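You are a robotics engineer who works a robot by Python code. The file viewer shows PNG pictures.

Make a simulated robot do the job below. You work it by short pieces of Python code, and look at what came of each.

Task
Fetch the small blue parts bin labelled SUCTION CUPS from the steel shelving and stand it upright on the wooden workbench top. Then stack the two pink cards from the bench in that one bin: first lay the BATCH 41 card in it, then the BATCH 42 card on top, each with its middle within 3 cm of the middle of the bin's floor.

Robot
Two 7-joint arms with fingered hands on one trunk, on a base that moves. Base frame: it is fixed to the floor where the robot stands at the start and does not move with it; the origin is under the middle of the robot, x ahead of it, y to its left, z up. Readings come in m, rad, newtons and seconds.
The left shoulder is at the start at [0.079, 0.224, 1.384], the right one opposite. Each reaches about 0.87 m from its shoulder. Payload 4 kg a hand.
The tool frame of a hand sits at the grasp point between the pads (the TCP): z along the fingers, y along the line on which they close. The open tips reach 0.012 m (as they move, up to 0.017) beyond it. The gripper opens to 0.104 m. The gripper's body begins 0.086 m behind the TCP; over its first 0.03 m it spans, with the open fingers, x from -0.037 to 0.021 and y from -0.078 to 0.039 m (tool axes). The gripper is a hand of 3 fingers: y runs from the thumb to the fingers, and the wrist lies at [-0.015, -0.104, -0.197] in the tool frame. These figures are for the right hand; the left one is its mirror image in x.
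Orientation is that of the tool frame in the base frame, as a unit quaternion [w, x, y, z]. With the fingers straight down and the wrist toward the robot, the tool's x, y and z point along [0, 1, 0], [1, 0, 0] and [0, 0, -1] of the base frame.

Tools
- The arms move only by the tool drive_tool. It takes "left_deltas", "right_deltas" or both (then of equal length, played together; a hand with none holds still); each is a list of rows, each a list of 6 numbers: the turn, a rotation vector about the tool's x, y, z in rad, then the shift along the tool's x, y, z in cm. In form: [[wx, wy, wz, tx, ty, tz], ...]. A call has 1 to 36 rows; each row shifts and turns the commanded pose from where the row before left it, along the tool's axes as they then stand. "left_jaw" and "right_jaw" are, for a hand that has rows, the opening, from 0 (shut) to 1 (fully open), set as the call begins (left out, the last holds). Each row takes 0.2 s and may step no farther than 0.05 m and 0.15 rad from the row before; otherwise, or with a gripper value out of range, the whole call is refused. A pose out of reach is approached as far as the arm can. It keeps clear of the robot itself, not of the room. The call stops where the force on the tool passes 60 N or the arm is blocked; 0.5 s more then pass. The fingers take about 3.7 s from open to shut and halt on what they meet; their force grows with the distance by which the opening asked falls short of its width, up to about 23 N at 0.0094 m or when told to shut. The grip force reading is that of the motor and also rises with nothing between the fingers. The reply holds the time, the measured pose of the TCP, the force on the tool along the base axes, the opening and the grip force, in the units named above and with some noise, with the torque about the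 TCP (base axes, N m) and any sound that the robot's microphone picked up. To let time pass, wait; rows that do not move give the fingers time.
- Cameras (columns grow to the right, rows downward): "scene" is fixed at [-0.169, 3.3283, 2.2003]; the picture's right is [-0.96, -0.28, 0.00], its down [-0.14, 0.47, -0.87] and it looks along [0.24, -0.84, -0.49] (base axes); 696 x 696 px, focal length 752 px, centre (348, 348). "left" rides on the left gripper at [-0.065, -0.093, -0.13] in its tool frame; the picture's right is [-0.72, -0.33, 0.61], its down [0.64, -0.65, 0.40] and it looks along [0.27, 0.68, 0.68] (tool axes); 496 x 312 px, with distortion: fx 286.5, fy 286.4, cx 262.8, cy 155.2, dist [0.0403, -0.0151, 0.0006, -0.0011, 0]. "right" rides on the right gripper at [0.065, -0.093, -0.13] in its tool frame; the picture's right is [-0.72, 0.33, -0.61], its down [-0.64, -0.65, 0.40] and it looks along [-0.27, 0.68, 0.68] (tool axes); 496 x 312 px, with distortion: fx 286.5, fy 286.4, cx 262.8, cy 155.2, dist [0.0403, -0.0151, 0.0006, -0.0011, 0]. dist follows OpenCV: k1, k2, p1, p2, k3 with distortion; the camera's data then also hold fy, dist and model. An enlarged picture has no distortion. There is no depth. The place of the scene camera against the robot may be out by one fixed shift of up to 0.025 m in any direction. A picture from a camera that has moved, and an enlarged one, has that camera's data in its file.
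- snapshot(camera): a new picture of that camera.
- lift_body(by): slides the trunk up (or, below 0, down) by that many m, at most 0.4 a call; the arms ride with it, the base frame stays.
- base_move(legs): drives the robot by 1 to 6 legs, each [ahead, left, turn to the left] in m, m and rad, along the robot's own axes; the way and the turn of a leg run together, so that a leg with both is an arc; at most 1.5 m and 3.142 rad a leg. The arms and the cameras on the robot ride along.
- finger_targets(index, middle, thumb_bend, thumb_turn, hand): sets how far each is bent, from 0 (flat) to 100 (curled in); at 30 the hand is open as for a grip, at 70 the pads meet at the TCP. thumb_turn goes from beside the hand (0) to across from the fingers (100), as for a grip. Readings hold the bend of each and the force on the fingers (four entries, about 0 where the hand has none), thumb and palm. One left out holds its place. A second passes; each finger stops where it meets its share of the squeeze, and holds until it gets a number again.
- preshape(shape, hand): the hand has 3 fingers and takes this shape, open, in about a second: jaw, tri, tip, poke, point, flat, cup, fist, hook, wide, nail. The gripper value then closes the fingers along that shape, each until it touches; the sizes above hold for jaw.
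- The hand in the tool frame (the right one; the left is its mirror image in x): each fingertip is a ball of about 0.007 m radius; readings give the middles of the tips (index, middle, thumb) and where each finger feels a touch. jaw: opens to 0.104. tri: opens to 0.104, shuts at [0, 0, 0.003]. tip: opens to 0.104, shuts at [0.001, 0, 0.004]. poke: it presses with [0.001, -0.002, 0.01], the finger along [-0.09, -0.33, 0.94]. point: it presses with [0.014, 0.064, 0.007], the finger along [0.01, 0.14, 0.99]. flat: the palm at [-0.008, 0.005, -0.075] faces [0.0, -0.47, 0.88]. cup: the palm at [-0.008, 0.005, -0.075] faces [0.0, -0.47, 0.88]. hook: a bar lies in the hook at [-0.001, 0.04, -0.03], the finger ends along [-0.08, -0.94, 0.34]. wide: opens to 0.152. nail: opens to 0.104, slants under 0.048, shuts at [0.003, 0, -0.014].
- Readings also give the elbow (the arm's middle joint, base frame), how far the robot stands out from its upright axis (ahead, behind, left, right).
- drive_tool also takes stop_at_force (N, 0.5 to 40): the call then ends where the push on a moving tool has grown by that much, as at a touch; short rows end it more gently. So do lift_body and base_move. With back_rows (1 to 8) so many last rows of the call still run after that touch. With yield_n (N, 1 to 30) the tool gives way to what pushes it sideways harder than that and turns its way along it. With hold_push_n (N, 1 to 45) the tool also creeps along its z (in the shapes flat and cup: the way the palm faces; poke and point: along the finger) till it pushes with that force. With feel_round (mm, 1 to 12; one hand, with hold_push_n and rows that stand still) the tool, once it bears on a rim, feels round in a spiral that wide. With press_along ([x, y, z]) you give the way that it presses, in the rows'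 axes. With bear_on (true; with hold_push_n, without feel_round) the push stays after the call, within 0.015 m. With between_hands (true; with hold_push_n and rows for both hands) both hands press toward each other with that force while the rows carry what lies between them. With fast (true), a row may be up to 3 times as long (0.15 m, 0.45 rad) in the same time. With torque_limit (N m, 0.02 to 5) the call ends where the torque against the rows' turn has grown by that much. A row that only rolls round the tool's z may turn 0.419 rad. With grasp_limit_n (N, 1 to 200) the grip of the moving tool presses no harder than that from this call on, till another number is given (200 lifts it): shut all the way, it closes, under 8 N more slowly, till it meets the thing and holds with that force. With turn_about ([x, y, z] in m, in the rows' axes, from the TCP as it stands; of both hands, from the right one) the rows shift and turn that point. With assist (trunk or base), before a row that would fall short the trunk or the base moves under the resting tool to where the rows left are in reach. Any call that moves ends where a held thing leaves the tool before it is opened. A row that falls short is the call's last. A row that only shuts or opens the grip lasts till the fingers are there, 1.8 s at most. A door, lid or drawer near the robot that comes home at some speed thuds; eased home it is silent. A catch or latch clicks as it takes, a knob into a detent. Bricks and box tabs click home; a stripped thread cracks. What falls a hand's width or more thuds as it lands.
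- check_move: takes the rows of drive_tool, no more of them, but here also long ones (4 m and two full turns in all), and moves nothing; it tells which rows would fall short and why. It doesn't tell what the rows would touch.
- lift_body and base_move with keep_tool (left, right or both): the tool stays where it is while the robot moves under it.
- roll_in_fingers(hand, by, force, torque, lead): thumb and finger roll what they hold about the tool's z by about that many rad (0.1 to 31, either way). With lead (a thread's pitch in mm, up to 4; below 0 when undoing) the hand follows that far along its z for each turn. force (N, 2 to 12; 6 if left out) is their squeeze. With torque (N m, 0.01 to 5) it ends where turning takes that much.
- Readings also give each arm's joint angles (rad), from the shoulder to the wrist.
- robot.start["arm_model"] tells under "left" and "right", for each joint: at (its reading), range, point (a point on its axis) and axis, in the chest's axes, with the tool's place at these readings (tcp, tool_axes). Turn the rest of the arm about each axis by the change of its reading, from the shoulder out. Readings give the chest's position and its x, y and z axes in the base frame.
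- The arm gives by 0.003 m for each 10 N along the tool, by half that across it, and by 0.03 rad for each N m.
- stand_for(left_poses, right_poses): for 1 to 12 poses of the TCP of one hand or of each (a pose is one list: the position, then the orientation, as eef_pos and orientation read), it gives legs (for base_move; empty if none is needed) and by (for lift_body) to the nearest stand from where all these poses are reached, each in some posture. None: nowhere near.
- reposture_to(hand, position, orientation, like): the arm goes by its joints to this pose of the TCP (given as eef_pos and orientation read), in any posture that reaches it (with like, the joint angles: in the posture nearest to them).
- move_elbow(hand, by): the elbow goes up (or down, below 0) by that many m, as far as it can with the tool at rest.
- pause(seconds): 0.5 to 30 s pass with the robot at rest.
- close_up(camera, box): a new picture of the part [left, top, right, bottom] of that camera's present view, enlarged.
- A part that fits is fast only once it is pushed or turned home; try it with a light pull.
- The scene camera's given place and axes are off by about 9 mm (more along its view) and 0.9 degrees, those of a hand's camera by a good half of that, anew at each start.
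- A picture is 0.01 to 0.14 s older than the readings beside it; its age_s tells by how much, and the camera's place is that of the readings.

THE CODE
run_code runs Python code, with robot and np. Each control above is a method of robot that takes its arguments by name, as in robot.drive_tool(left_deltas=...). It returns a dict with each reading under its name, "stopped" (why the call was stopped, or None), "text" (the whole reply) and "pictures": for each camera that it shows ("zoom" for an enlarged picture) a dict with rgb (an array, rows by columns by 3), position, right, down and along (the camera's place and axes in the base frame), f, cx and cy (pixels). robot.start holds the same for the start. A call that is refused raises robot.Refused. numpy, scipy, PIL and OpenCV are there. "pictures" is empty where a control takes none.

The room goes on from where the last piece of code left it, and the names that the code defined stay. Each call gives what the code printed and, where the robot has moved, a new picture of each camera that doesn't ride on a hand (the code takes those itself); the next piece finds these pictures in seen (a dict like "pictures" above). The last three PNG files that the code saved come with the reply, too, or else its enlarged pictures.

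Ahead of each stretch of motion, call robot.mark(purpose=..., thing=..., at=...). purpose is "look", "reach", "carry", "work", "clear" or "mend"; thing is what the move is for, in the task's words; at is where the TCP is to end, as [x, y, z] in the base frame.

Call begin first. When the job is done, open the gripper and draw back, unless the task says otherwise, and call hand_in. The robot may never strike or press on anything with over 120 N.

Request:
begin()

```text
The code runs in /workdir/runs/start0.
time: 0.0
left_eef_pos: [0.3376, 0.2866, 1.6348]
left_orientation: [0.0, 0.707, 0.707, 0.0]
left_force: [1.0, 0.2, 0.4]
left_moment: [-0.01, 0.04, -0.02]
left_grip_width: 0.1035
left_gripper_force: 0.1
left_shape: jaw
left_bend: [30.0, 30.0, 30.0, 97.0]
left_finger forces: [0.0, 0.0, 0.0, 0.0, 0.0, 0.2]
left_fingertips: [[-0.0066, 0.0579, 0.0029], [0.0101, 0.0588, 0.0043], [0.0008, -0.0594, 0.0027]]
left_joint angles: [0.452, 2.398, 0.461, 1.637, 2.332, -1.648, 0.501]
left_elbow: [0.0274, 0.4321, 1.6233]
right_eef_pos: [0.4727, -0.0634, 1.6132]
right_orientation: [-0.001, 0.707, 0.707, 0.0]
right_force: [0.2, 0.2, -0.1]
right_moment: [-0.02, -0.02, 0.03]
right_grip_width: 0.1037
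right_gripper_force: 0.0
right_shape: jaw
right_bend: [30.0, 30.0, 30.0, 97.0]
right_finger forces: [0.0, 0.0, 0.0, 0.0, 0.0, 0.0]
right_fingertips: [[0.0055, 0.0581, 0.0027], [-0.0108, 0.0591, 0.0044], [-0.0002, -0.0592, 0.0023]]
right_joint angles: [2.105, 0.902, -0.876, 1.518, -1.566, 1.995, -2.047]
right_elbow: [0.3142, -0.3224, 1.6102]
trunk travel left (down, up): [-0.797, 0.143]
robot x, y, heading: [0.0009, -0.0007, 0.003]
stands out: [0.548, 0.307, 0.515, 0.4]
chest position: [0.0015, 0.0005, 1.3796]
chest axes: [[1.0, 0.0, -0.0017], [0.0, 1.0, -0.0009], [0.0017, 0.0009, 1.0]]
at 0 s; pictures: scene
```

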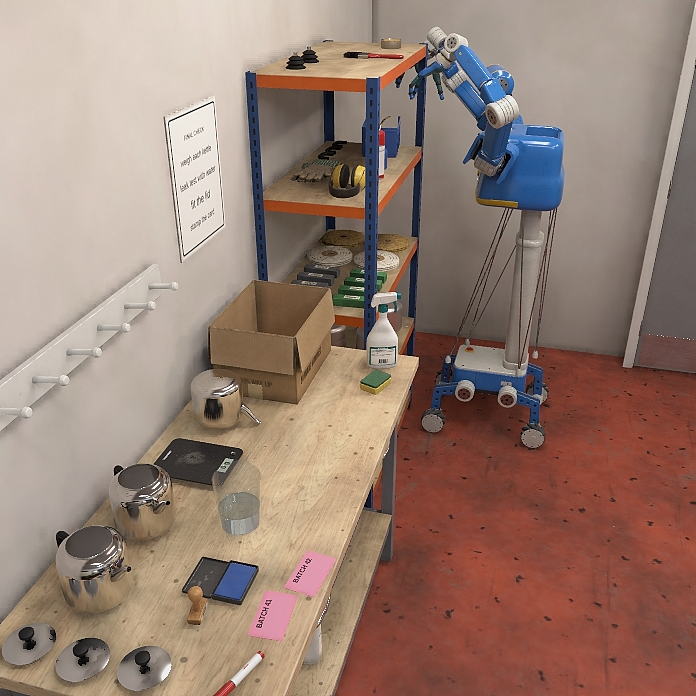

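```python
from PIL import Image
import json
print(robot.start.keys())
print(robot.start['arm_model'])
def sv(p,name):
    Image.fromarray(p['rgb']).save(name)
def info(p): return {k:(np.round(v,4).tolist() if not isinstance(v,str) else v) for k,v in p.items() if k!='rgb'}
S0=robot.start['pictures']['scene']; print(info(S0))
l=robot.snapshot(camera='left'); r=robot.snapshot(camera='right')
print(l['text'])
L0=l['pictures']['left'];R0=r['pictures']['right']
print(info(L0));print(info(R0))
sv(L0,'l.png');sv(R0,'r.png')
z=robot.close_up(camera='scene',box=[310,80,450,220]);print(info(z['pictures']['zoom']));sv(z['pictures']['zoom'],'z.png')
```

```text
dict_keys(['stopped', 'text', 'time', 'left_eef_pos', 'left_orientation', 'left_force', 'left_moment', 'left_grip_width', 'left_gripper_force', 'left_shape', 'left_bend', 'left_finger forces', 'left_fingertips', 'left_joint angles', 'left_elbow', 'right_eef_pos', 'right_orientation', 'right_force', 'right_moment', 'right_grip_width', 'right_gripper_force', 'right_shape', 'right_bend', 'right_finger forces', 'right_fingertips', 'right_joint angles', 'right_elbow', 'trunk travel left (down, up)', 'robot x, y, heading', 'stands out', 'chest position', 'chest axes', 'pictures', 'arm_model'])
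{'left': {'at': [0.45134, 2.39843, 0.46112, 1.63782, 2.33246, -1.64846, 0.50004], 'range': [[-1.15192, 2.96706], [-0.40143, 2.56563], [-2.56563, 2.56563], [0.03491, 2.51327], [-2.86234, 2.86234], [-2.00713, 2.00713], [-3.00197, 3.00197]], 'point': [[0.0677, 0.1538, 0.0011], [0.0767, 0.2232, 0.0032], [0.0555, 0.2895, 0.0692], [0.0251, 0.4313, 0.2426], [0.0864, 0.4023, 0.325], [0.2279, 0.2984, 0.4535], [0.2612, 0.2984, 0.4097]], 'axis': [[0.0005, -0.9551, -0.2963], [0.8991, -0.1293, 0.4182], [0.2208, -0.691, -0.6883], [0.7385, 0.5794, -0.3447], [-0.6504, 0.4775, -0.5907], [-0.3811, -0.8779, -0.29], [-0.6046, -0.0006, 0.7965]], 'slides': [False, False, False, False, False, False, False], 'tcp': [0.3331, 0.2834, 0.2566], 'tool_axes': [[-0.0009, 1.0, 0.0001], [1.0, 0.0009, 0.0035], [0.0035, 0.0001, -1.0]]}, 'right': {'at': [2.10417, 0.90303, -0.87563, 1.51931, -1.56539, 1.99439, -2.0471], 'range': [[-1.15192, 2.96706], [-0.40143, 2.56563], [-2.56563, 2.56563], [0.03491, 2.51327], [-2.86234, 2.86234], [-2.00713, 2.00713], [-3.00197, 3.00197]], 'point': [[0.0677, -0.1562, 0.0008], [0.0854, -0.217, 0.0306], [0.1534, -0.2572, 0.0852], [0.3135, -0.3259, 0.2291], [0.3433, -0.2569, 0.3048], [0.3618, -0.0807, 0.4312], [0.395, -0.0806, 0.3874]], 'axis': [[-0.0005, -0.9556, 0.2947], [0.5099, -0.2538, -0.822], [0.7083, -0.4185, 0.5685], [-0.7043, -0.3637, 0.6097], [0.0848, 0.8095, 0.5809], [-0.7086, 0.4589, -0.536], [0.6037, 0.001, -0.7972]], 'slides': [False, False, False, False, False, False, False], 'tcp': [0.4667, -0.0654, 0.2342], 'tool_axes': [[-0.0002, 1.0, 0.0011], [1.0, 0.0002, 0.0024], [0.0024, 0.0011, -1.0]]}}
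{'position': [-0.169, 3.3283, 2.2003], 'right': [-0.9603, -0.2791, 0.0], 'down': [-0.1368, 0.4706, -0.8717], 'along': [0.2432, -0.837, -0.4901], 'f': 751.8, 'cx': 348.0, 'cy': 348.0, 'age_s': 0.08}
taken
{'position': [0.2465, 0.2203, 1.7648], 'right': [-0.3246, -0.7202, -0.6131], 'down': [-0.653, 0.6396, -0.4055], 'along': [0.6842, 0.2688, -0.6779], 'f': 286.5, 'cx': 262.8, 'cy': 155.2, 'fy': 286.4, 'dist': [0.0403, -0.0151, 0.0006, -0.0011, 0.0], 'model': 'radial', 'age_s': 0.05}
{'position': [0.3794, 0.0016, 1.7427], 'right': [0.3274, -0.7176, 0.6147], 'down': [-0.6515, -0.6427, -0.4032], 'along': [0.6844, -0.2684, -0.6779], 'f': 286.5, 'cx': 262.8, 'cy': 155.2, 'fy': 286.4, 'dist': [0.0403, -0.0151, 0.0006, -0.0011, 0.0], 'model': 'radial', 'age_s': 0.048}
{'position': [-0.169, 3.3283, 2.2003], 'right': [-0.9603, -0.2791, 0.0], 'down': [-0.1368, 0.4706, -0.8717], 'along': [0.2432, -0.837, -0.4901], 'f': 3737.5, 'cx': 188.9, 'cy': 1332.3, 'age_s': 0.08}
at 0 s; pictures: l.png, r.png, z.png
```

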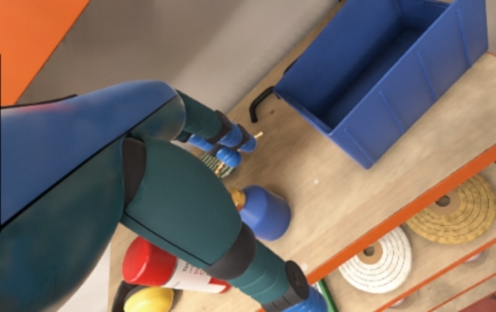

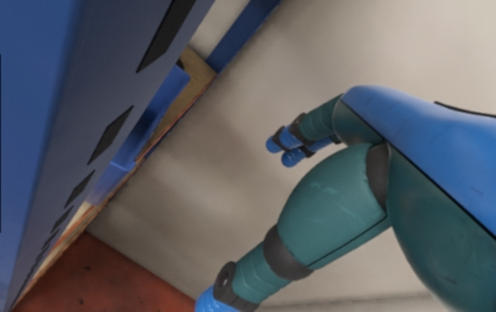

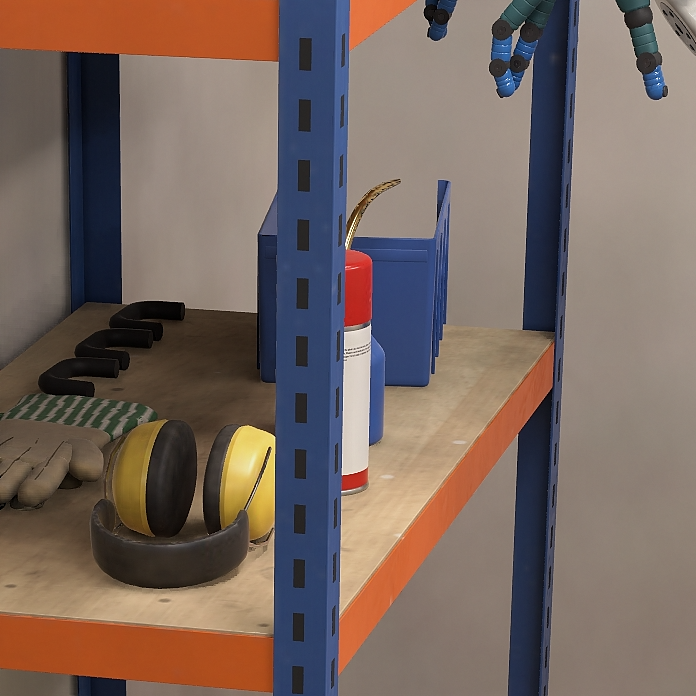

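```python
def zoom(cam,box,name=None):
    z=robot.close_up(camera=cam,box=box)['pictures']['zoom']
    if name: sv(z,name)
    return z
Z1=z['pictures']['zoom']
Z2=zoom('scene',[230,10,570,350],'a.png')
ZL=zoom('left',[248,0,496,200],'b.png'); print(info(ZL),ZL['rgb'].shape)
Z3=zoom('scene',[160,470,380,690],'c.png')
```

```text
{'position': [0.2465, 0.2203, 1.7648], 'right': [-0.3246, -0.7202, -0.6131], 'down': [-0.653, 0.6396, -0.4055], 'along': [0.6842, 0.2688, -0.6779], 'f': 449.6, 'cx': 94.3, 'cy': 241.2, 'age_s': 0.05} (312, 496, 3)
at 0 s; pictures: a.png, b.png, c.png
```

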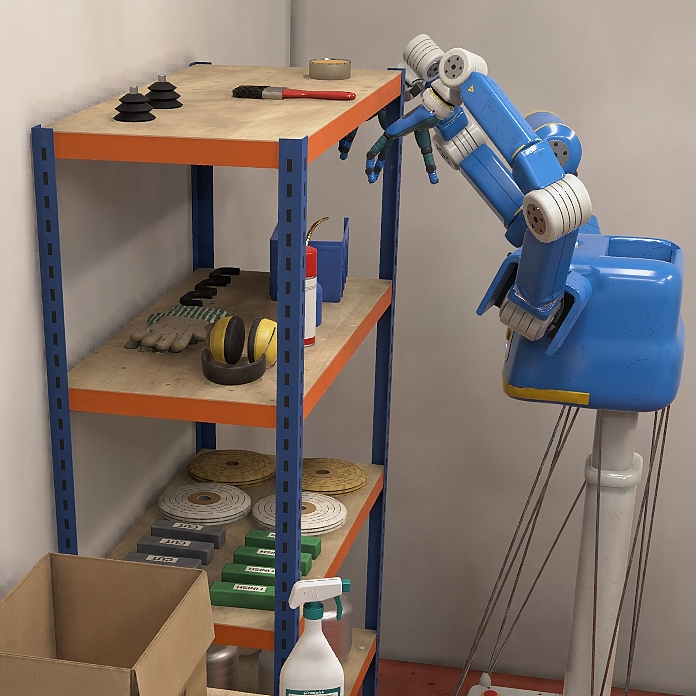

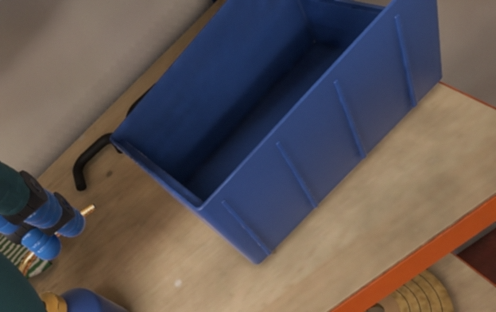

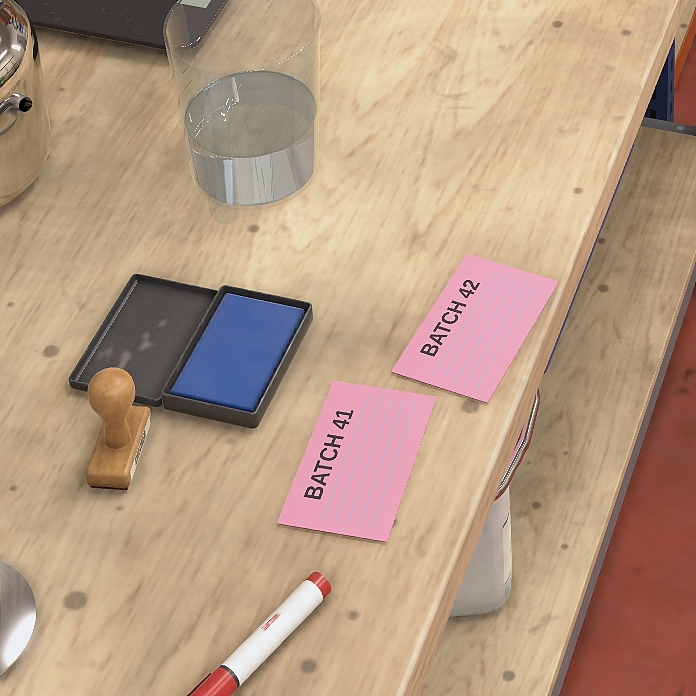

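```python
import cv2
from scipy.spatial.transform import Rotation as Rot
np.set_printoptions(precision=4,suppress=True,linewidth=150)
A=np.array
def ray(p,u,v):
    if 'dist' in p and p['dist'] is not None:
        K=A([[p['f'],0,p['cx']],[0,p.get('fy',p['f']),p['cy']],[0,0,1]])
        x,y=cv2.undistortPoints(A([[[u,v]]],float),K,A(p['dist'],float))[0,0]
    else:
        x=(u-p['cx'])/p['f']; y=(v-p['cy'])/p['f']
    d=x*A(p['right'])+y*A(p['down'])+A(p['along'])
    return A(p['position'],float),d/np.linalg.norm(d)
def onz(p,u,v,z):
    o,d=ray(p,u,v); return o+d*(z-o[2])/d[2]
def onax(p,u,v,ax,val):
    o,d=ray(p,u,v); return o+d*(val-o[ax])/d[ax]
def tri(*obs):
    M=np.zeros((3,3));b=np.zeros(3);rs=[]
    for p,u,v in obs:
        o,d=ray(p,u,v);P=np.eye(3)-np.outer(d,d);M+=P;b+=P@o;rs.append((o,P))
    x=np.linalg.solve(M,b)
    return x,[round(float(np.linalg.norm(P@(x-o))),4) for o,P in rs]
def proj(p,X):
    X=np.atleast_2d(X)-A(p['position'])
    x=X@A(p['right']);y=X@A(p['down']);zz=X@A(p['along'])
    x=x/zz;y=y/zz
    if 'dist' in p and p['dist'] is not None:
        k1,k2,p1,p2,k3=p['dist'];r2=x*x+y*y;c=1+k1*r2+k2*r2**2+k3*r2**3
        x,y=x*c+2*p1*x*y+p2*(r2+2*x*x),y*c+p1*(r2+2*y*y)+2*p2*x*y
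    return np.c_[x*p['f']+p['cx'],y*p.get('fy',p['f'])+p['cy']].squeeze()
# bin near-bottom corner (robot side, +y end)
print('bot front near',tri((Z1,429,386),(ZL,258,264)))
print('top front near',tri((Z1,434,240),(ZL,198,210)))
print('top front far',tri((Z1,259,235),(ZL,112,137)))
print('bot back near',tri((Z1,444,338),(ZL,441,80)))
# fingertips check
def Rq(q): return Rot.from_quat([q[1],q[2],q[3],q[0]]).as_matrix()
st=robot.start
for h in ('left','right'):
    T=A(st[h+'_eef_pos'])+A(st[h+'_fingertips'])@Rq(st[h+'_orientation']).T
    print(h,T,proj(Z1,T))
zoom('scene',[350,105,410,165],'a.png')
zoom('scene',[280,270,450,440],'b.png')
zoom('scene',[260,420,450,696],'c.png');
```

```text
bot front near (array([0.5059, 0.2392, 1.3401]), [0.012, 0.012])
top front near (array([0.5081, 0.2431, 1.4631]), [0.0092, 0.0092])
top front far (array([0.6576, 0.266 , 1.4657]), [0.0038, 0.0038])
bot back near (array([ 0.5529, -0.011 ,  1.3176]), [0.0077, 0.0077])
left [[0.3955 0.28   1.6319]
 [0.3964 0.2967 1.6305]
 [0.2782 0.2874 1.6321]] [[577.7176  52.2267]
 [572.448   57.8932]
 [723.2685  61.6956]]
right [[ 0.5308 -0.0579  1.6104]
 [ 0.5318 -0.0742  1.6087]
 [ 0.4135 -0.0636  1.611 ]] [[498.7832  -1.1828]
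 [501.4601  -2.3666]
 [631.6456   3.7377]]
at 0 s; pictures: a.png, b.png, c.png
```

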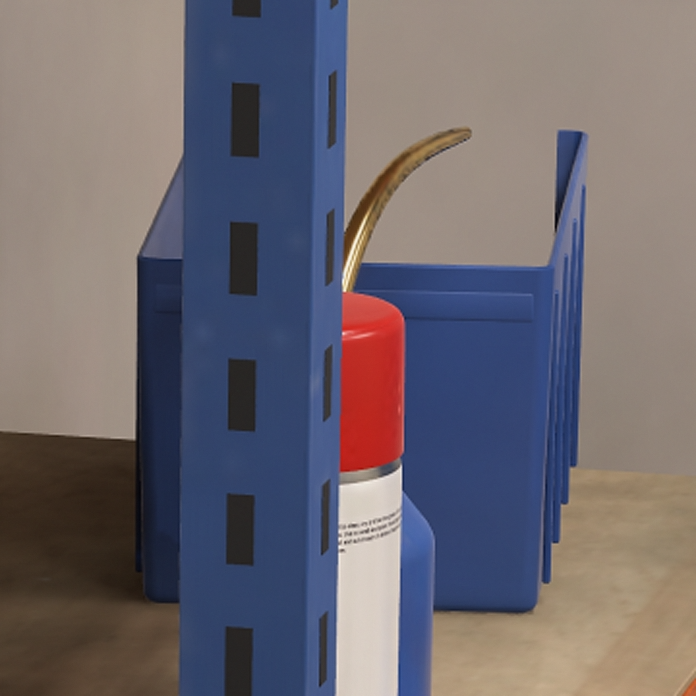

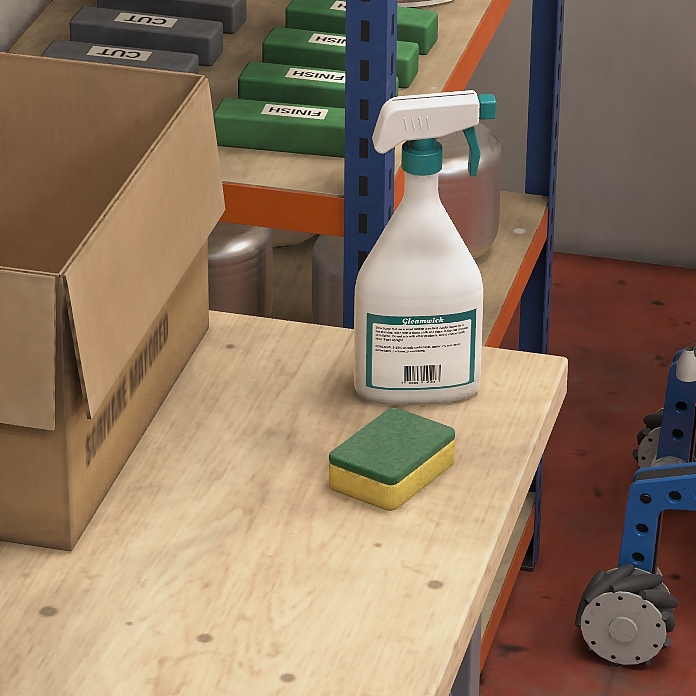

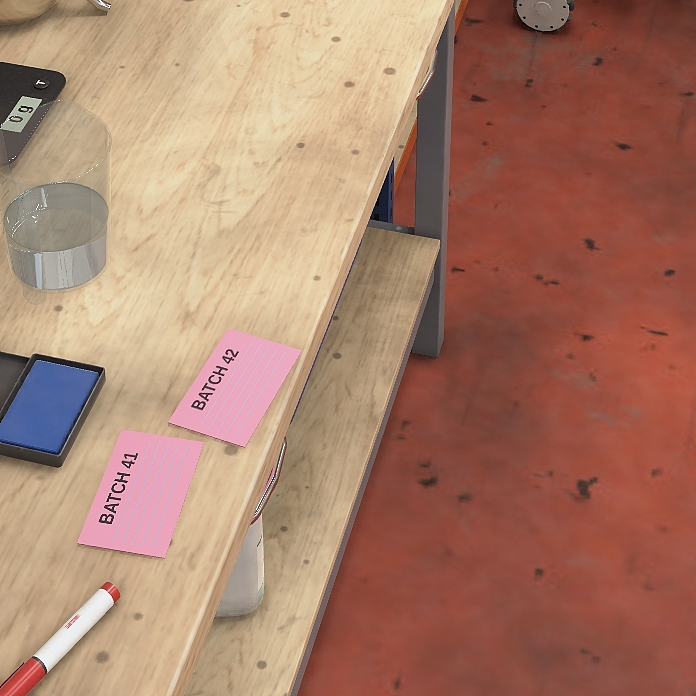

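```python
ZF=zoom('scene',[385,55,455,125],'a.png'); print(info(ZF))
ZR=zoom('right',[90,30,250,200],'b.png'); print(info(ZR))
ZL2=zoom('left',[180,110,496,312],'c.png'); print(info(ZL2))
```

```text
{'position': [-0.169, 3.3283, 2.2003], 'right': [-0.9603, -0.2791, 0.0], 'down': [-0.1368, 0.4706, -0.8717], 'along': [0.2432, -0.837, -0.4901], 'f': 7475.0, 'cx': -367.9, 'cy': 2913.3, 'age_s': 0.08}
{'position': [0.3794, 0.0016, 1.7427], 'right': [0.3274, -0.7176, 0.6147], 'down': [-0.6515, -0.6427, -0.4032], 'along': [0.6844, -0.2684, -0.6779], 'f': 527.6, 'cx': 416.3, 'cy': 229.1, 'age_s': 0.048}
{'position': [0.2465, 0.2203, 1.7648], 'right': [-0.3246, -0.7202, -0.6131], 'down': [-0.653, 0.6396, -0.4055], 'along': [0.6842, 0.2688, -0.6779], 'f': 446.5, 'cx': 133.4, 'cy': 70.2, 'age_s': 0.05}
at 0 s; pictures: a.png, b.png, c.png
```

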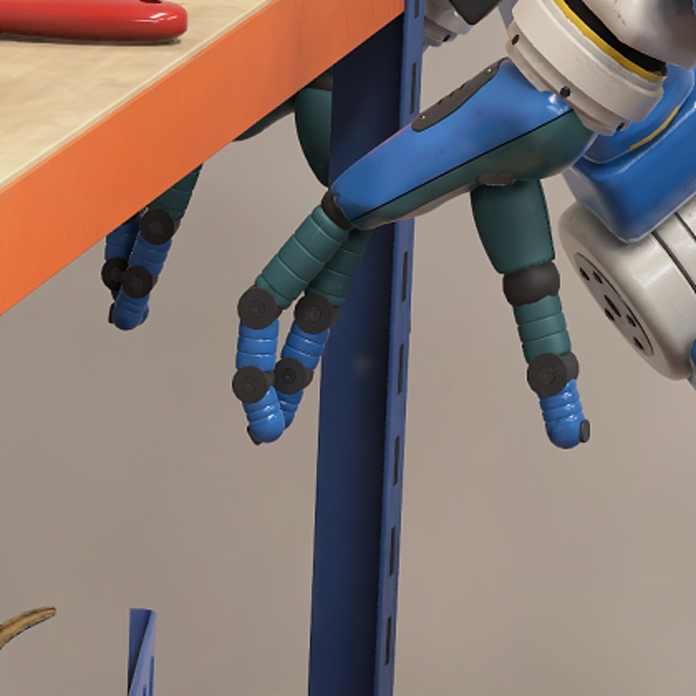

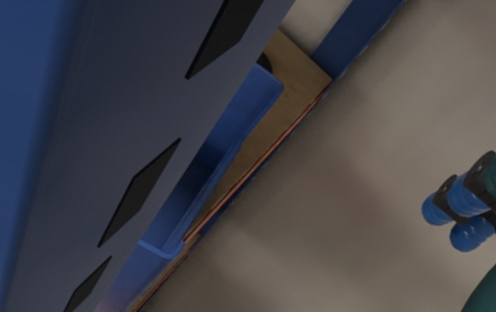

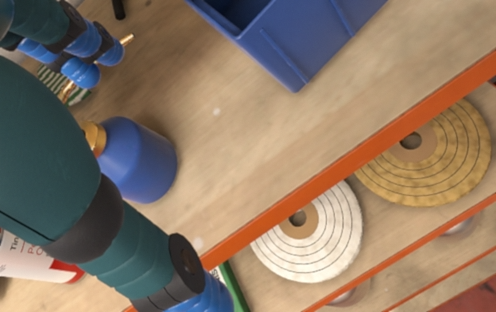

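```python
def tips(st,h): return A(st[h+'_eef_pos'])+A(st[h+'_fingertips'])@Rq(st[h+'_orientation']).T
print(proj(ZL2,tips(st,'left')),proj(ZR,tips(st,'right')),proj(L0,tips(st,'left')),proj(R0,tips(st,'right')))
print(proj(ZF,tips(st,'left')),proj(ZF,tips(st,'right')))
ZB=zoom('scene',[400,310,570,480],'a.png')
ZD=zoom('scene',[496,0,696,400],'b.png');print(info(ZD))
ZE=zoom('scene',[0,348,348,696],'c.png')
```

```text
[[112.1993  58.9951]
 [ 88.9012  81.5416]
 [211.7049 331.9616]] [[443.9149 211.2908]
 [469.9568 237.5631]
 [322.9738 524.2553]] [[249.1929 148.0119]
 [234.2244 162.4816]
 [313.5947 325.3985]] [[277.7944 145.5332]
 [291.9401 159.7969]
 [211.3469 317.5859]]
[[409.7353 353.1535]
 [399.196  364.4864]
 [700.8369 372.0913]] [[251.8663 246.3345]
 [257.2202 243.9668]
 [517.5912 256.1753]]
{'position': [-0.169, 3.3283, 2.2003], 'right': [-0.9603, -0.2791, 0.0], 'down': [-0.1368, 0.4706, -0.8717], 'along': [0.2432, -0.837, -0.4901], 'f': 1308.1, 'cx': 90.5, 'cy': 605.5, 'age_s': 0.08}
at 0 s; pictures: a.png, b.png, c.png
```

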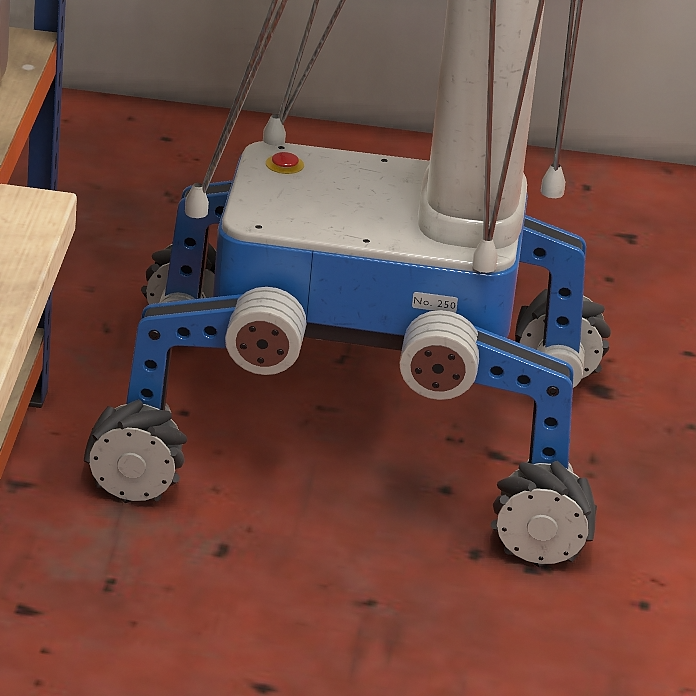

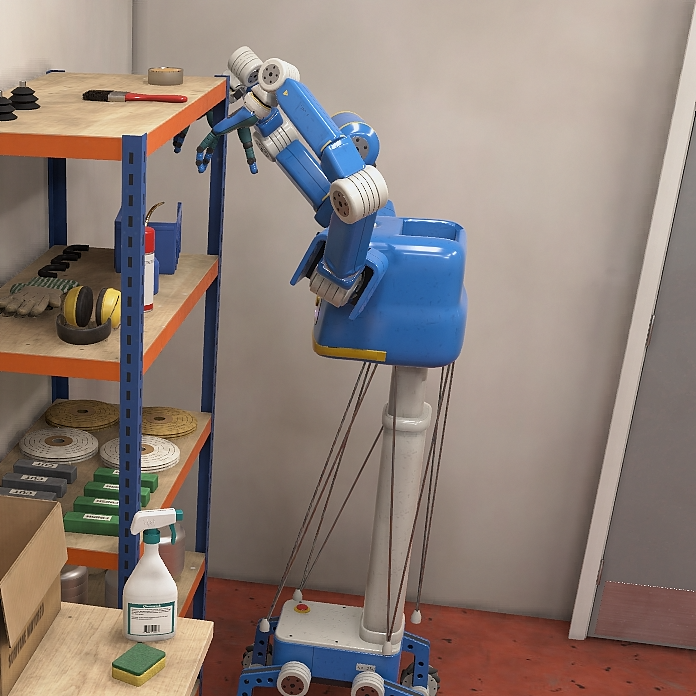

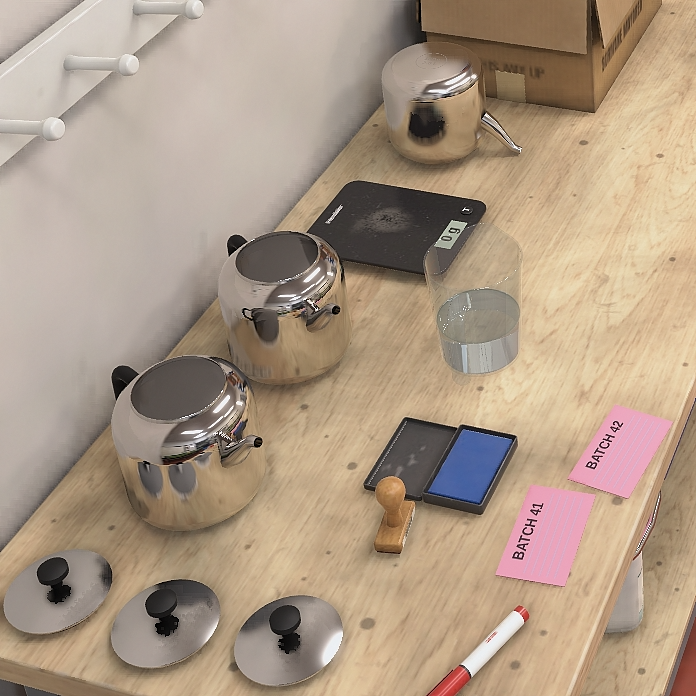

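```python
def mosaic(n=4):
    N=696*n; M=np.zeros((N,N,3),np.uint8); s=696//n
    for i in range(n):
        for j in range(n):
            zz=zoom('scene',[j*s,i*s,(j+1)*s,(i+1)*s])
            M[i*696:(i+1)*696,j*696:(j+1)*696]=zz['rgb']
            if i==0 and j==0: p=dict(zz)
    p['rgb']=M
    return p
M0=mosaic(4); print(info(M0))
def crop(p,box,name,scale=1,grid=0):
    im=Image.fromarray(p['rgb']).crop(box)
    im=im.resize((int(im.width*scale),int(im.height*scale)),Image.LANCZOS)
    im.save(name)
crop(M0,(900,100,1800,1000),'a.png')
crop(M0,(900,900,1800,1800),'b.png')
crop(M0,(900,1800,1800,2784),'c.png')
```

```text
{'position': [-0.169, 3.3283, 2.2003], 'right': [-0.9603, -0.2791, 0.0], 'down': [-0.1368, 0.4706, -0.8717], 'along': [0.2432, -0.837, -0.4901], 'f': 3007.2, 'cx': 1392.0, 'cy': 1392.0, 'age_s': 0.08}
at 0 s; pictures: a.png, b.png, c.png
```

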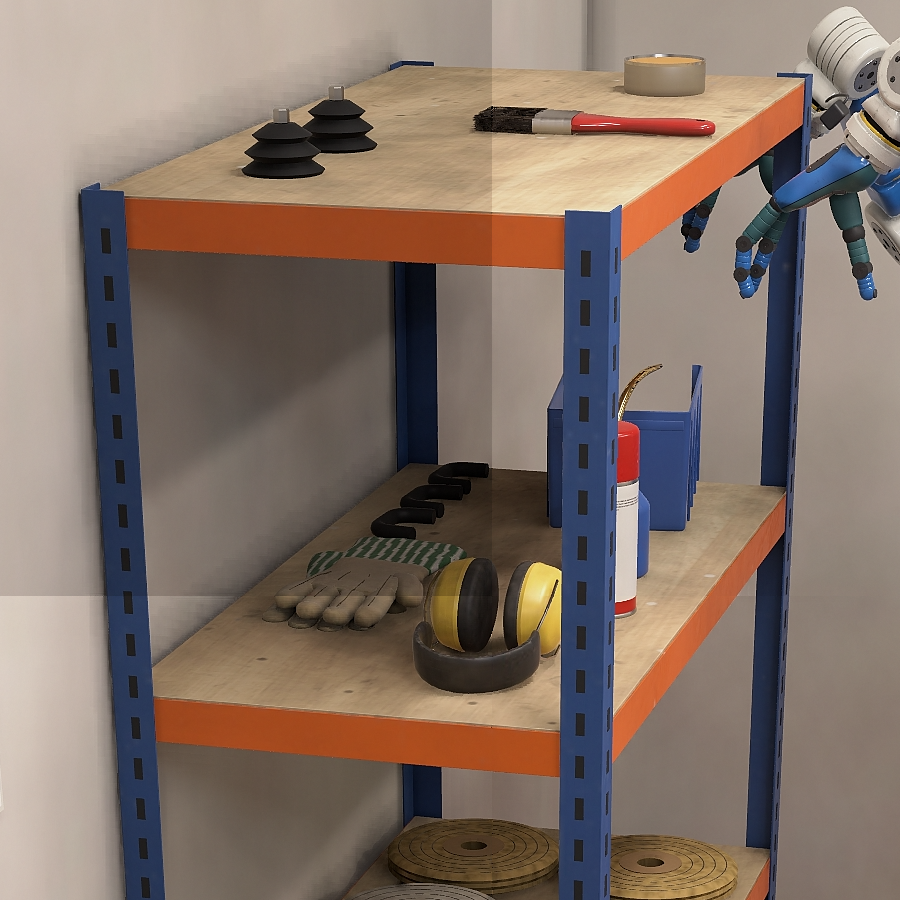

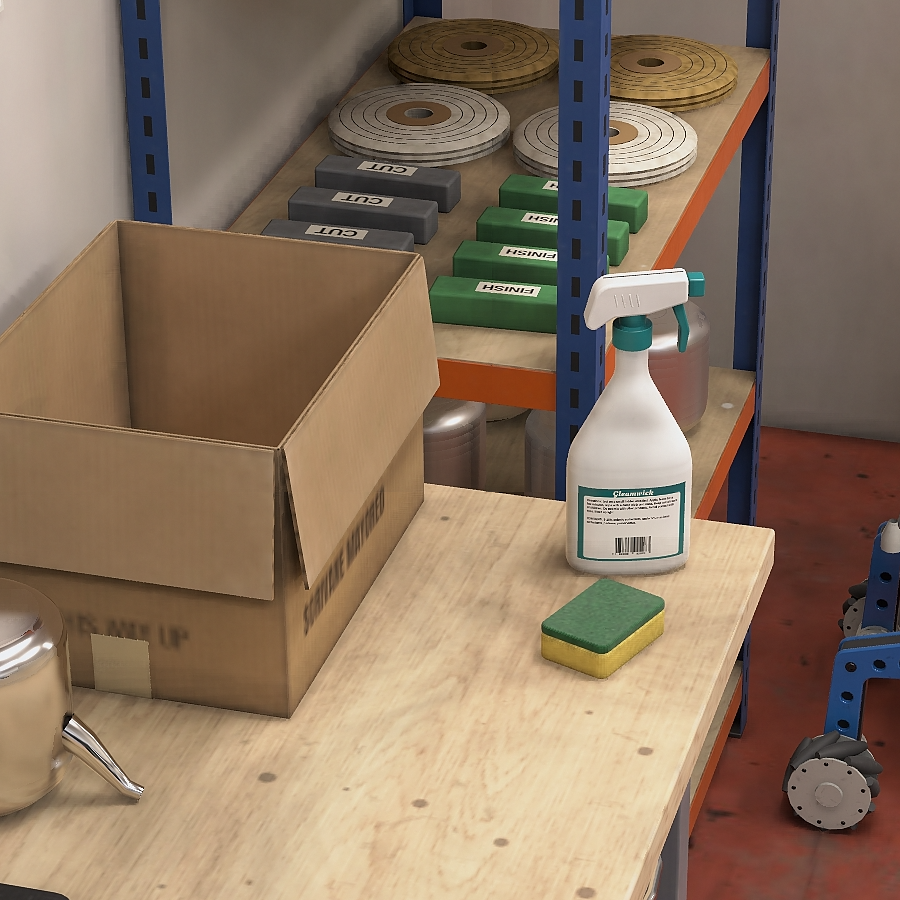

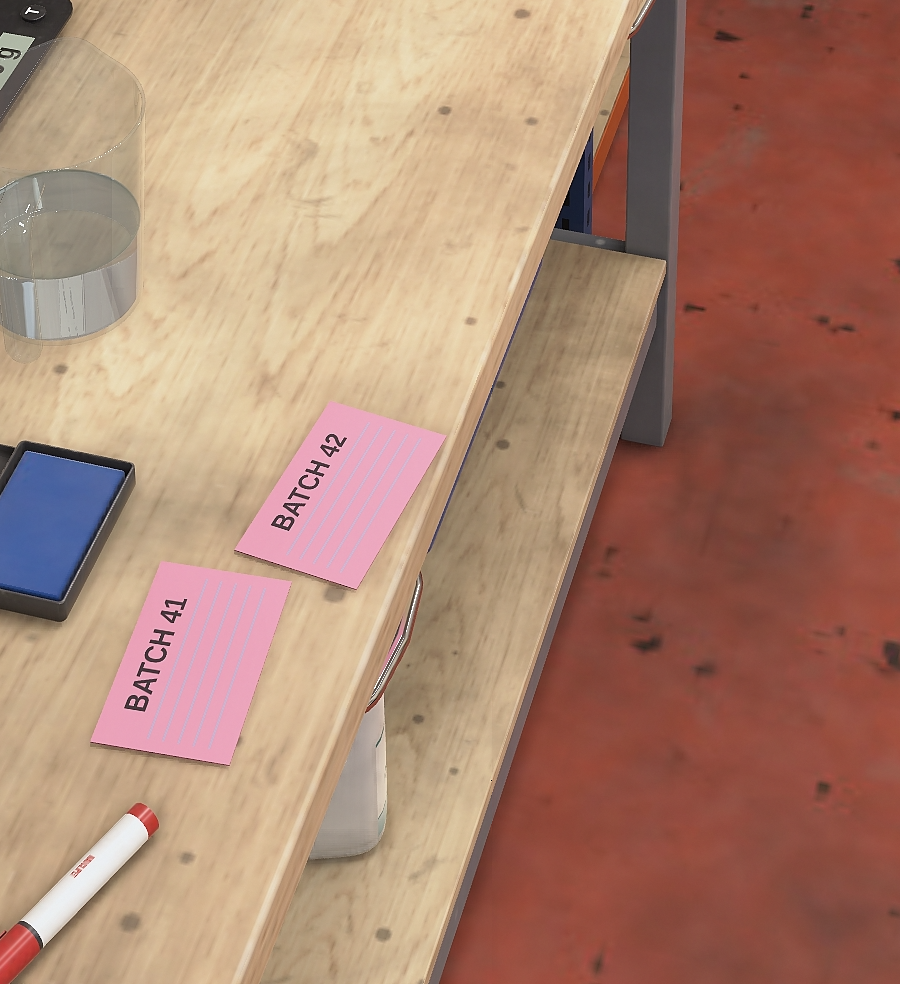

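```python
from scipy.ndimage import map_coordinates, gaussian_filter
from scipy.optimize import least_squares
def fitline(p,a,b,w=5,n=40,sig=1.0,img=None):
    im=p['rgb'].astype(float) if img is None else img
    a=A(a,float);b=A(b,float);t=(b-a)/np.linalg.norm(b-a);nn=A([-t[1],t[0]])
    pts=[];s=np.arange(-w,w+.01,.25)
    for f in np.linspace(0,1,n):
        c=a+(b-a)*f
        prof=0
        for k in (-2,-1,0,1,2):
            P=c+k*t+s[:,None]*nn
            prof=prof+np.stack([map_coordinates(im[...,ch],[P[:,1]-.5,P[:,0]-.5],order=1) for ch in range(im.shape[2])],1)
        g=np.linalg.norm(np.gradient(gaussian_filter(prof,(sig*4,0)),axis=0),axis=1)
        pts.append(c+s[np.argmax(g)]*nn)
    pts=A(pts);keep=np.ones(len(pts),bool)
    for it in range(5):
        m=pts[keep].mean(0);u=np.linalg.svd(pts[keep]-m)[2];r=(pts-m)@u[1]
        keep=abs(r)<max(0.4,2*np.median(abs(r)))
    return m+u[0]*((a-m)@u[0]),m+u[0]*((b-m)@u[0]),float(r[keep].std()),int(keep.sum())
imf=M0['rgb'].astype(float)
LN={'z':[((1026,310),(1072,1115)),((1465,320),(1456,1380)),((1671,420),(1634,1260)),((1586,1810),(1566,2230))],
 'y':[((1668,1436),(1136,2775)),((1525,358),(1700,227)),((1517,858),(1682,632)),((1530,303),(1700,184)),((1562,2068),(1328,2775))],
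 'x':[((1032,349),(1460,369)),((1060,841),(1455,876)),((1330,1384),(1460,1400))]}
FL=[]
for ax,ls in LN.items():
    for a,b in ls:
        r=fitline(M0,a,b,img=imf);print(ax,r);FL.append((ax,r[0],r[1]))
        o,d1=ray(M0,*r[0]);o,d2=ray(M0,*r[1]);n=np.cross(d1,d2);n/=np.linalg.norm(n);print('   n',n)
crop(M0,(2200,0,2784,1600),'a.png',0.6)
```

```text
z (array([1024.9772,  310.0595]), array([1071.7731, 1115.0132]), 0.15029261805962088, 38)
   n [ 0.9215  0.3884 -0.0012]
z (array([1464.7158,  319.9975]), array([1455.3154, 1379.9939]), 0.15838211188582865, 38)
   n [ 0.9664  0.2572 -0.0026]
z (array([1667.1017,  419.8427]), array([1633.2019, 1259.9678]), 0.11293868172901776, 32)
   n [ 0.9811  0.1936 -0.0033]
z (array([1586.2089, 1810.0076]), array([1570.9362, 2230.1794]), 0.15515666991874788, 31)
   n [ 0.9792  0.203  -0.0025]
y (array([1668.6911, 1436.2758]), array([1134.7085, 2774.4847]), 0.1470906580717236, 32)
   n [0.9607 0.0086 0.2773]
y (array([1525.1607,  358.2135]), array([1699.8025,  226.7376]), 0.0813613251541936, 34)
   n [-0.6081  0.0005 -0.7939]
y (array([1516.7186,  857.7914]), array([1683.3358,  632.9901]), 0.11285545699385592, 40)
   n [-0.8331 -0.0046 -0.5531]
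y (array([1530.3795,  303.5445]), array([1700.6244,  184.8959]), 0.18826769933594245, 35)
   n [-0.5748  0.     -0.8183]
y (array([1564.9756, 2068.992 ]), array([1329.4475, 2775.4826]), 1.7090340375697457, 40)
   n [0.9771 0.0105 0.2123]
x (array([1032.0155,  348.681 ]), array([1459.9753,  369.5075]), 0.1556590125211819, 39)
   n [-0.0067  0.1878 -0.9822]
x (array([1059.9419,  841.6498]), array([1454.9134,  876.9687]), 0.09482069953341567, 40)
   n [-0.0086  0.3442 -0.9389]
x (array([1330.0249, 1383.8105]), array([1459.8821, 1400.8959]), 0.10131646005291266, 40)
   n [-0.0104  0.503  -0.8642]
at 0 s; pictures: a.png
```

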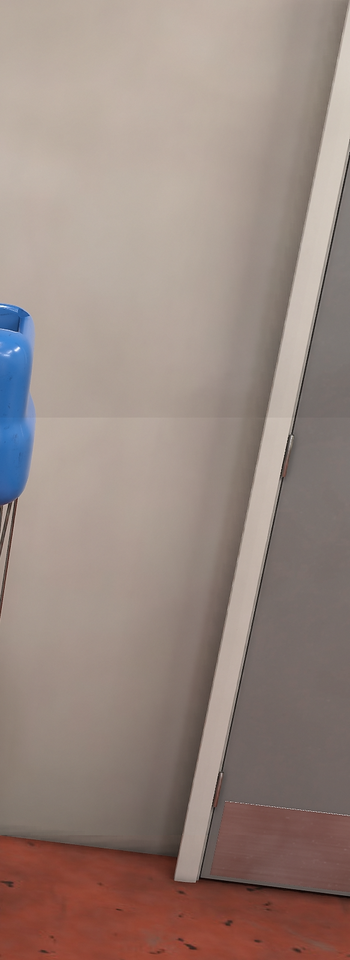

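```python
FL2=[f for i,f in enumerate(FL) if i!=8]
r=fitline(M0,(2200+333/0.6,10/0.6),(2200+177/0.6,860/0.6),img=imf,w=7);print(r);FL2.append(('z',r[0],r[1]))
def corr(p,x):
    q=dict(p);R=Rot.from_rotvec(x[:3]).as_matrix()
    for k in('right','down','along'): q[k]=R@A(p[k])
    q['position']=A(p['position'])+x[3:6]
    return q
tl=tips(st,'left');tr=tips(st,'right')
PTS=[(ZF,tl[1],(266,427)),(ZF,tl[2],(565,432)),(ZF,tr[0],(128,314))]
def res(x):
    out=[];m=corr(M0,x);yaw=x[6]
    axs={'z':A([0,0,1.]),'x':A([np.cos(yaw),np.sin(yaw),0]),'y':A([-np.sin(yaw),np.cos(yaw),0])}
    for ax,a,b in FL2:
        n=np.cross(ray(m,*a)[1],ray(m,*b)[1]);n/=np.linalg.norm(n)
        out.append(n@axs[ax]*np.linalg.norm(b-a)/0.3)
    for p,X,uv in PTS:
        q=corr(p,x);dist=np.linalg.norm(X-q['position'])
        out+=list((proj(q,X)-uv)/p['f']*dist/0.002)
    out+=list(x[3:6]/0.017); out.append(yaw/0.01)
    return A(out)
sol=least_squares(res,np.zeros(7));XS=sol.x;print(XS,np.degrees(XS[:3]));print(sol.fun)
C=lambda p:corr(p,XS)
print('bot front near',tri((C(Z1),429,386),(ZL,258,264)))
print('top front near',tri((C(Z1),434,240),(ZL,198,210)))
print('top front far',tri((C(Z1),259,235),(ZL,112,137)))
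print('bot back near',tri((C(Z1),444,338),(ZL,441,80)))
print('spot',tri((C(Z1),459,442),(ZL,178,283)))
print('spot2',tri((C(Z1),392,534),(ZL2,198,243)))
print('spout',tri((C(Z1),400,182),(ZL,93,207)))
```

```text
(array([2756.3076,   16.9037]), array([2499.4523, 1434.1402]), 2.188813161228446, 33)
[-0.0362 -0.0141 -0.0123 -0.0184  0.0098 -0.0976  0.0076] [-2.0746 -0.8068 -0.7074]
[ -5.3766   6.7534  10.4586   5.8663  -1.2465 -11.9115  -7.7109 -12.7404  14.9338  14.643    5.0467 -18.6395   0.4471  -1.5884   0.7327  -1.8333
  -1.0794   4.0344  -1.0852   0.5753  -5.7433   0.7638]
bot front near (array([0.4678, 0.2365, 1.3773]), [0.0024, 0.0024])
top front near (array([0.4652, 0.2398, 1.498 ]), [0.0017, 0.0017])
top front far (array([0.6077, 0.2608, 1.4979]), [0.0001, 0.0001])
bot back near (array([0.5027, 0.0192, 1.371 ]), [0.0046, 0.0046])
spot (array([0.4606, 0.3054, 1.372 ]), [0.0434, 0.0434])
spot2 (array([0.4468, 0.4298, 1.2989]), [0.0059, 0.0059])
spout (array([0.4836, 0.2925, 1.5534]), [0.0024, 0.0024])
at 0 s; pictures: none, as the robot has not moved
```

```python
FL2=FL2[:-1]
r=fitline(M0,(2200+250/0.6,470/0.6),(2200+178/0.6,845/0.6),img=imf,w=8);print(r)
if r[2]<0.4: FL2.append(('z',r[0],r[1]))
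sol=least_squares(res,np.zeros(7),loss='soft_l1');XS=sol.x;print(XS,np.degrees(XS[:3]));print(sol.fun)
print('bot front near',tri((C(Z1),429,386),(ZL,258,264)))
print('top front near',tri((C(Z1),434,240),(ZL,198,210)))
print('top front far',tri((C(Z1),259,235),(ZL,112,137)))
print('bot back near',tri((C(Z1),444,338),(ZL,441,80)))
print('spot2',tri((C(Z1),459,442),(ZL2,198,243)))
print('spout',tri((C(Z1),400,182),(ZL,93,207)))
print('white disc hole',tri((C(M0),900+612,900+131),(ZL2,298,217)))
print('yellow disc hole',tri((C(M0),900+650,900+62),(ZL2,411,140)))
```

```text
(array([2624.4477,  784.8681]), array([2501.2945, 1409.2461]), 0.17532338774536144, 31)
[-0.0095 -0.0052 -0.0116 -0.0179  0.0034 -0.007   0.0001] [-0.5466 -0.2973 -0.6645]
[-0.04   -0.0056 -0.0169  1.0025  0.0015  0.0563 -0.0992 -0.7419  0.8144  0.3098  0.0009 -5.1738  0.3426  0.0379  0.4099  0.241  -0.8128 -0.2194
 -1.0532  0.2021 -0.4139  0.0148]
bot front near (array([0.4677, 0.2365, 1.376 ]), [0.0031, 0.0031])
top front near (array([0.465 , 0.2399, 1.4979]), [0.0018, 0.0018])
top front far (array([0.6082, 0.2609, 1.4972]), [0.0002, 0.0002])
bot back near (array([0.5047, 0.0162, 1.3639]), [0.0068, 0.0068])
spot2 (array([0.4074, 0.3944, 1.3735]), [0.0019, 0.0019])
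spout (array([0.4832, 0.2923, 1.5545]), [0.0018, 0.0018])
white disc hole (array([0.5068, 0.3816, 0.9779]), [0.0048, 0.0048])
yellow disc hole (array([0.5118, 0.1647, 0.9761]), [0.0019, 0.0019])
at 0 s; pictures: none, as the robot has not moved
```

```python
m=C(M0)
zs=1.372
print('bin bottom',onz(ZL,258,264,zs),onz(ZL,441,80,zs))
print('bin top',[onz(ZL,*uv,1.497) for uv in [(198,210),(112,137),(390,0),(226,0)]])
print('bin top far end (scene)',onz(C(Z1),449,181,1.497),onz(C(Z1),438,181,1.497))
print('ribs',[onz(ZL,*uv,zs+.005) for uv in [(271,253),(316,207),(364,157),(415,106)]])
print('right cam',[onz(ZR,*uv,1.497) for uv in [(283,86),(257,64),(140,243),(172,256),(181,245)]])
print('shelf edge',[onz(ZL2,*uv,zs) for uv in [(200,258),(496,49)]], onz(ZL,440,82,zs),onz(ZL,496,109,zs))
print('right cam shelf corner',onz(ZR,333,79,zs),onz(ZR,280,30,zs),onz(ZR,200,225,zs))
print('shelf corners',[onz(m,*uv,zs) for uv in [(1686,590),(1513,830),(1053,795),(1310,564)]])
X0=onz(m,1513,830,zs)
print('top beam',[onax(m,*uv,1,X0[1]) for uv in [(1460,369),(1460,315),(1455,876),(1455,828)]])
print('top beam front',[onax(m,*uv,0,X0[0]) for uv in [(1525,358),(1700,227),(1700,185),(1712,175)]])
print('oil can',onz(ZL2,140,160,zs+.05),onz(ZL2,88,135,zs+.10),'spray',onz(C(Z1),345,487,zs))
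print('bench leg foot',onz(m,900+665,1800+446,0))
print('wheels',onz(C(ZB),131,467,0.06),onz(C(ZB),542,529,0.06))
for zb in (0.85,0.9,0.92):
  print(zb,'bench corner',onz(m,1672,1430,zb),onz(m,1135,2774,zb),'back',onz(C(ZE),0,548,zb))
  c42=A([onz(m,900+u,1800+v,zb) for u,v in [(333,402),(446,435),(356,589),(235,550)]])
  c41=A([onz(m,900+u,1800+v,zb) for u,v in [(160,562),(291,581),(229,765),(91,742)]])
  for c in (c41,c42): print(c,np.linalg.norm(c-np.roll(c,1,0),axis=1))
```

```text
bin bottom [0.4736 0.2369 1.372 ] [0.5075 0.0187 1.372 ]
bin top [array([0.4681, 0.24  , 1.497 ]), array([0.6089, 0.2609, 1.497 ]), array([0.5011, 0.0504, 1.497 ]), array([0.6396, 0.1009, 1.497 ])]
bin top far end (scene) [0.4998 0.0108 1.497 ] [0.5091 0.0133 1.497 ]
ribs [array([0.4716, 0.2214, 1.377 ]), array([0.4809, 0.1652, 1.377 ]), array([0.4912, 0.1071, 1.377 ]), array([0.4999, 0.0496, 1.377 ])]
right cam [array([0.6436, 0.0312, 1.497 ]), array([0.6425, 0.0514, 1.497 ]), array([0.5   , 0.0236, 1.497 ]), array([0.5043, 0.0094, 1.497 ]), array([0.5116, 0.0098, 1.497 ])]
shelf edge [array([0.3974, 0.4002, 1.372 ]), array([0.3999, 0.1026, 1.372 ])] [0.5065 0.0205 1.372 ] [0.4546 0.0205 1.372 ]
right cam shelf corner [0.8387 0.0172 1.372 ] [0.8374 0.088  1.372 ] [0.6015 0.0139 1.372 ]
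shelf corners [array([0.3964, 0.0287, 1.372 ]), array([0.3853, 0.8921, 1.372 ]), array([0.8039, 0.9033, 1.372 ]), array([0.8328, 0.0212, 1.372 ])]
top beam [array([0.4358, 0.8921, 1.7514]), array([0.4361, 0.8921, 1.7928]), array([0.4365, 0.8921, 1.3261]), array([0.4369, 0.8921, 1.3694])]
top beam front [array([0.3853, 0.8791, 1.76  ]), array([0.3853, 0.1043, 1.7593]), array([0.3853, 0.115 , 1.8006]), array([0.3853, 0.0474, 1.8024])]
oil can [0.491  0.3928 1.422 ] [0.5167 0.4091 1.472 ] spray [0.4652 0.5407 1.372 ]
bench leg foot [0.2473 1.1441 0.    ]
wheels [0.2455 0.234  0.06  ] [-0.2439  0.2328  0.06  ]
0.85 bench corner [0.2079 0.9749 0.85  ] [0.2084 2.4069 0.85  ] back [0.8814 2.4052 0.85  ]
[[0.3435 2.1612 0.85  ]
 [0.2649 2.1545 0.85  ]
 [0.2552 2.2866 0.85  ]
 [0.3333 2.2923 0.85  ]] [0.1314 0.0789 0.1324 0.0783]
[[0.2867 2.0102 0.85  ]
 [0.2108 2.0186 0.85  ]
 [0.2266 2.1502 0.85  ]
 [0.3043 2.1408 0.85  ]] [0.1319 0.0763 0.1326 0.0782]
0.9 bench corner [0.1932 1.0626 0.9   ] [0.1937 2.4413 0.9   ] back [0.8417 2.4397 0.9   ]
[[0.3237 2.2048 0.9   ]
 [0.2481 2.1984 0.9   ]
 [0.2387 2.3255 0.9   ]
 [0.3139 2.331  0.9   ]] [0.1266 0.0759 0.1275 0.0754]
[[0.269  2.0593 0.9   ]
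 [0.196  2.0675 0.9   ]
 [0.2112 2.1942 0.9   ]
 [0.286  2.1852 0.9   ]] [0.127  0.0735 0.1276 0.0753]
0.92 bench corner [0.1874 1.0977 0.92  ] [0.1878 2.4551 0.92  ] back [0.8258 2.4535 0.92  ]
[[0.3158 2.2222 0.92  ]
 [0.2413 2.2159 0.92  ]
 [0.2322 2.3411 0.92  ]
 [0.3062 2.3464 0.92  ]] [0.1246 0.0748 0.1255 0.0742]
[[0.262  2.079  0.92  ]
 [0.1901 2.087  0.92  ]
 [0.2051 2.2118 0.92  ]
 [0.2787 2.2029 0.92  ]] [0.125  0.0723 0.1257 0.0742]
at 0 s; pictures: none, as the robot has not moved
```

```python
ZW=zoom('scene',[405,15,525,135],'a.png')
ZC=zoom('scene',[235,535,351,651],'b.png')
zb=0.90
e=C(ZE)
print('glass',onz(e,478,350,zb),'glass top',onax(e,473,262,1,onz(e,478,350,zb)[1]))
print('inkpad',[onz(e,*uv,zb) for uv in [(481,515),(517,445),(364,497)]],'stamp',onz(e,394,535,zb),'marker',onz(e,524,612,zb+.008),onz(e,440,690,zb+.008))
print('scale',[onz(e,*uv,zb+.015) for uv in [(486,203),(448,274)]],'sponge',[onz(m,900+u,900+v,zb) for u,v in [(605,680),(664,630),(542,657)]],'box',onz(m,1190,1617,zb),'spout',onz(m,1040,1698,zb+.02))
print('post edges from right cam')
for uv in [(0,270),(50,100),(75,0),(20,298),(130,130),(215,0)]:
    o,d=ray(R0,*uv); print(uv,d[:2]/np.linalg.norm(d[:2]), onax(R0,*uv,1,0.014))
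print('post from scene',[onax(m,*uv,1,0.02) for uv in [(1667,420),(1704,420)]],[onax(m,*uv,1,0.055) for uv in [(1694,420)]])
print('near post',[onax(m,*uv,1,0.915) for uv in [(1464.7,320),(1511,320)]],onax(m,1522,320,1,0.875),onax(m,981,300,1,0.915))
print('wrist proj',proj(C(ZW),A(st['left_eef_pos'])+Rq(st['left_orientation'])@A([.015,-.104,-.197])),proj(C(ZW),R0['position']),proj(C(ZW),L0['position']),ZW['f'])
```

```text
glass [0.467  2.0139 0.9   ] glass top [0.4626 2.0139 1.0403]
inkpad [array([0.3601, 2.2597, 0.9   ]), array([0.3603, 2.1517, 0.9   ]), array([0.4962, 2.2705, 0.9   ])] stamp [0.4404 2.3107 0.9   ] marker [0.2652 2.3726 0.908 ] [0.3107 2.4787 0.908 ]
scale [array([0.5674, 1.7429, 0.915 ]), array([0.5554, 1.9028, 0.915 ])] sponge [array([0.2762, 1.339 , 0.9   ]), array([0.2474, 1.2513, 0.9   ]), array([0.3338, 1.3186, 0.9   ])] box [0.5025 1.4574 0.9   ] spout [0.5636 1.6203 0.92  ]
post edges from right cam
(0, 270) [0.7521 0.659 ] [0.3936 0.014  1.6013]
(50, 100) [0.8346 0.5508] [0.3982 0.014  1.7081]
(75, 0) [0.8387 0.5446] [0.3985 0.014  1.7227]
(20, 298) [0.9933 0.1158] [0.4858 0.014  0.2503]
(130, 130) [0.9809 0.1946] [0.4419 0.014  1.6449]
(215, 0) [0.9809 0.1946] [0.4419 0.014  1.7068]
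post from scene [array([0.427 , 0.02  , 1.5508]), array([0.3866, 0.02  , 1.5528])] [array([0.3913, 0.055 , 1.5591])]
near post [array([0.4264, 0.915 , 1.793 ]), array([0.3888, 0.915 , 1.7945])] [0.3893 0.875  1.7883] [0.8373 0.915  1.792 ]
wrist proj [297.1365 173.307 ] [148.9562 247.4636] [289.0508 264.362 ] 4360.4
at 0 s; pictures: a.png, b.png
```

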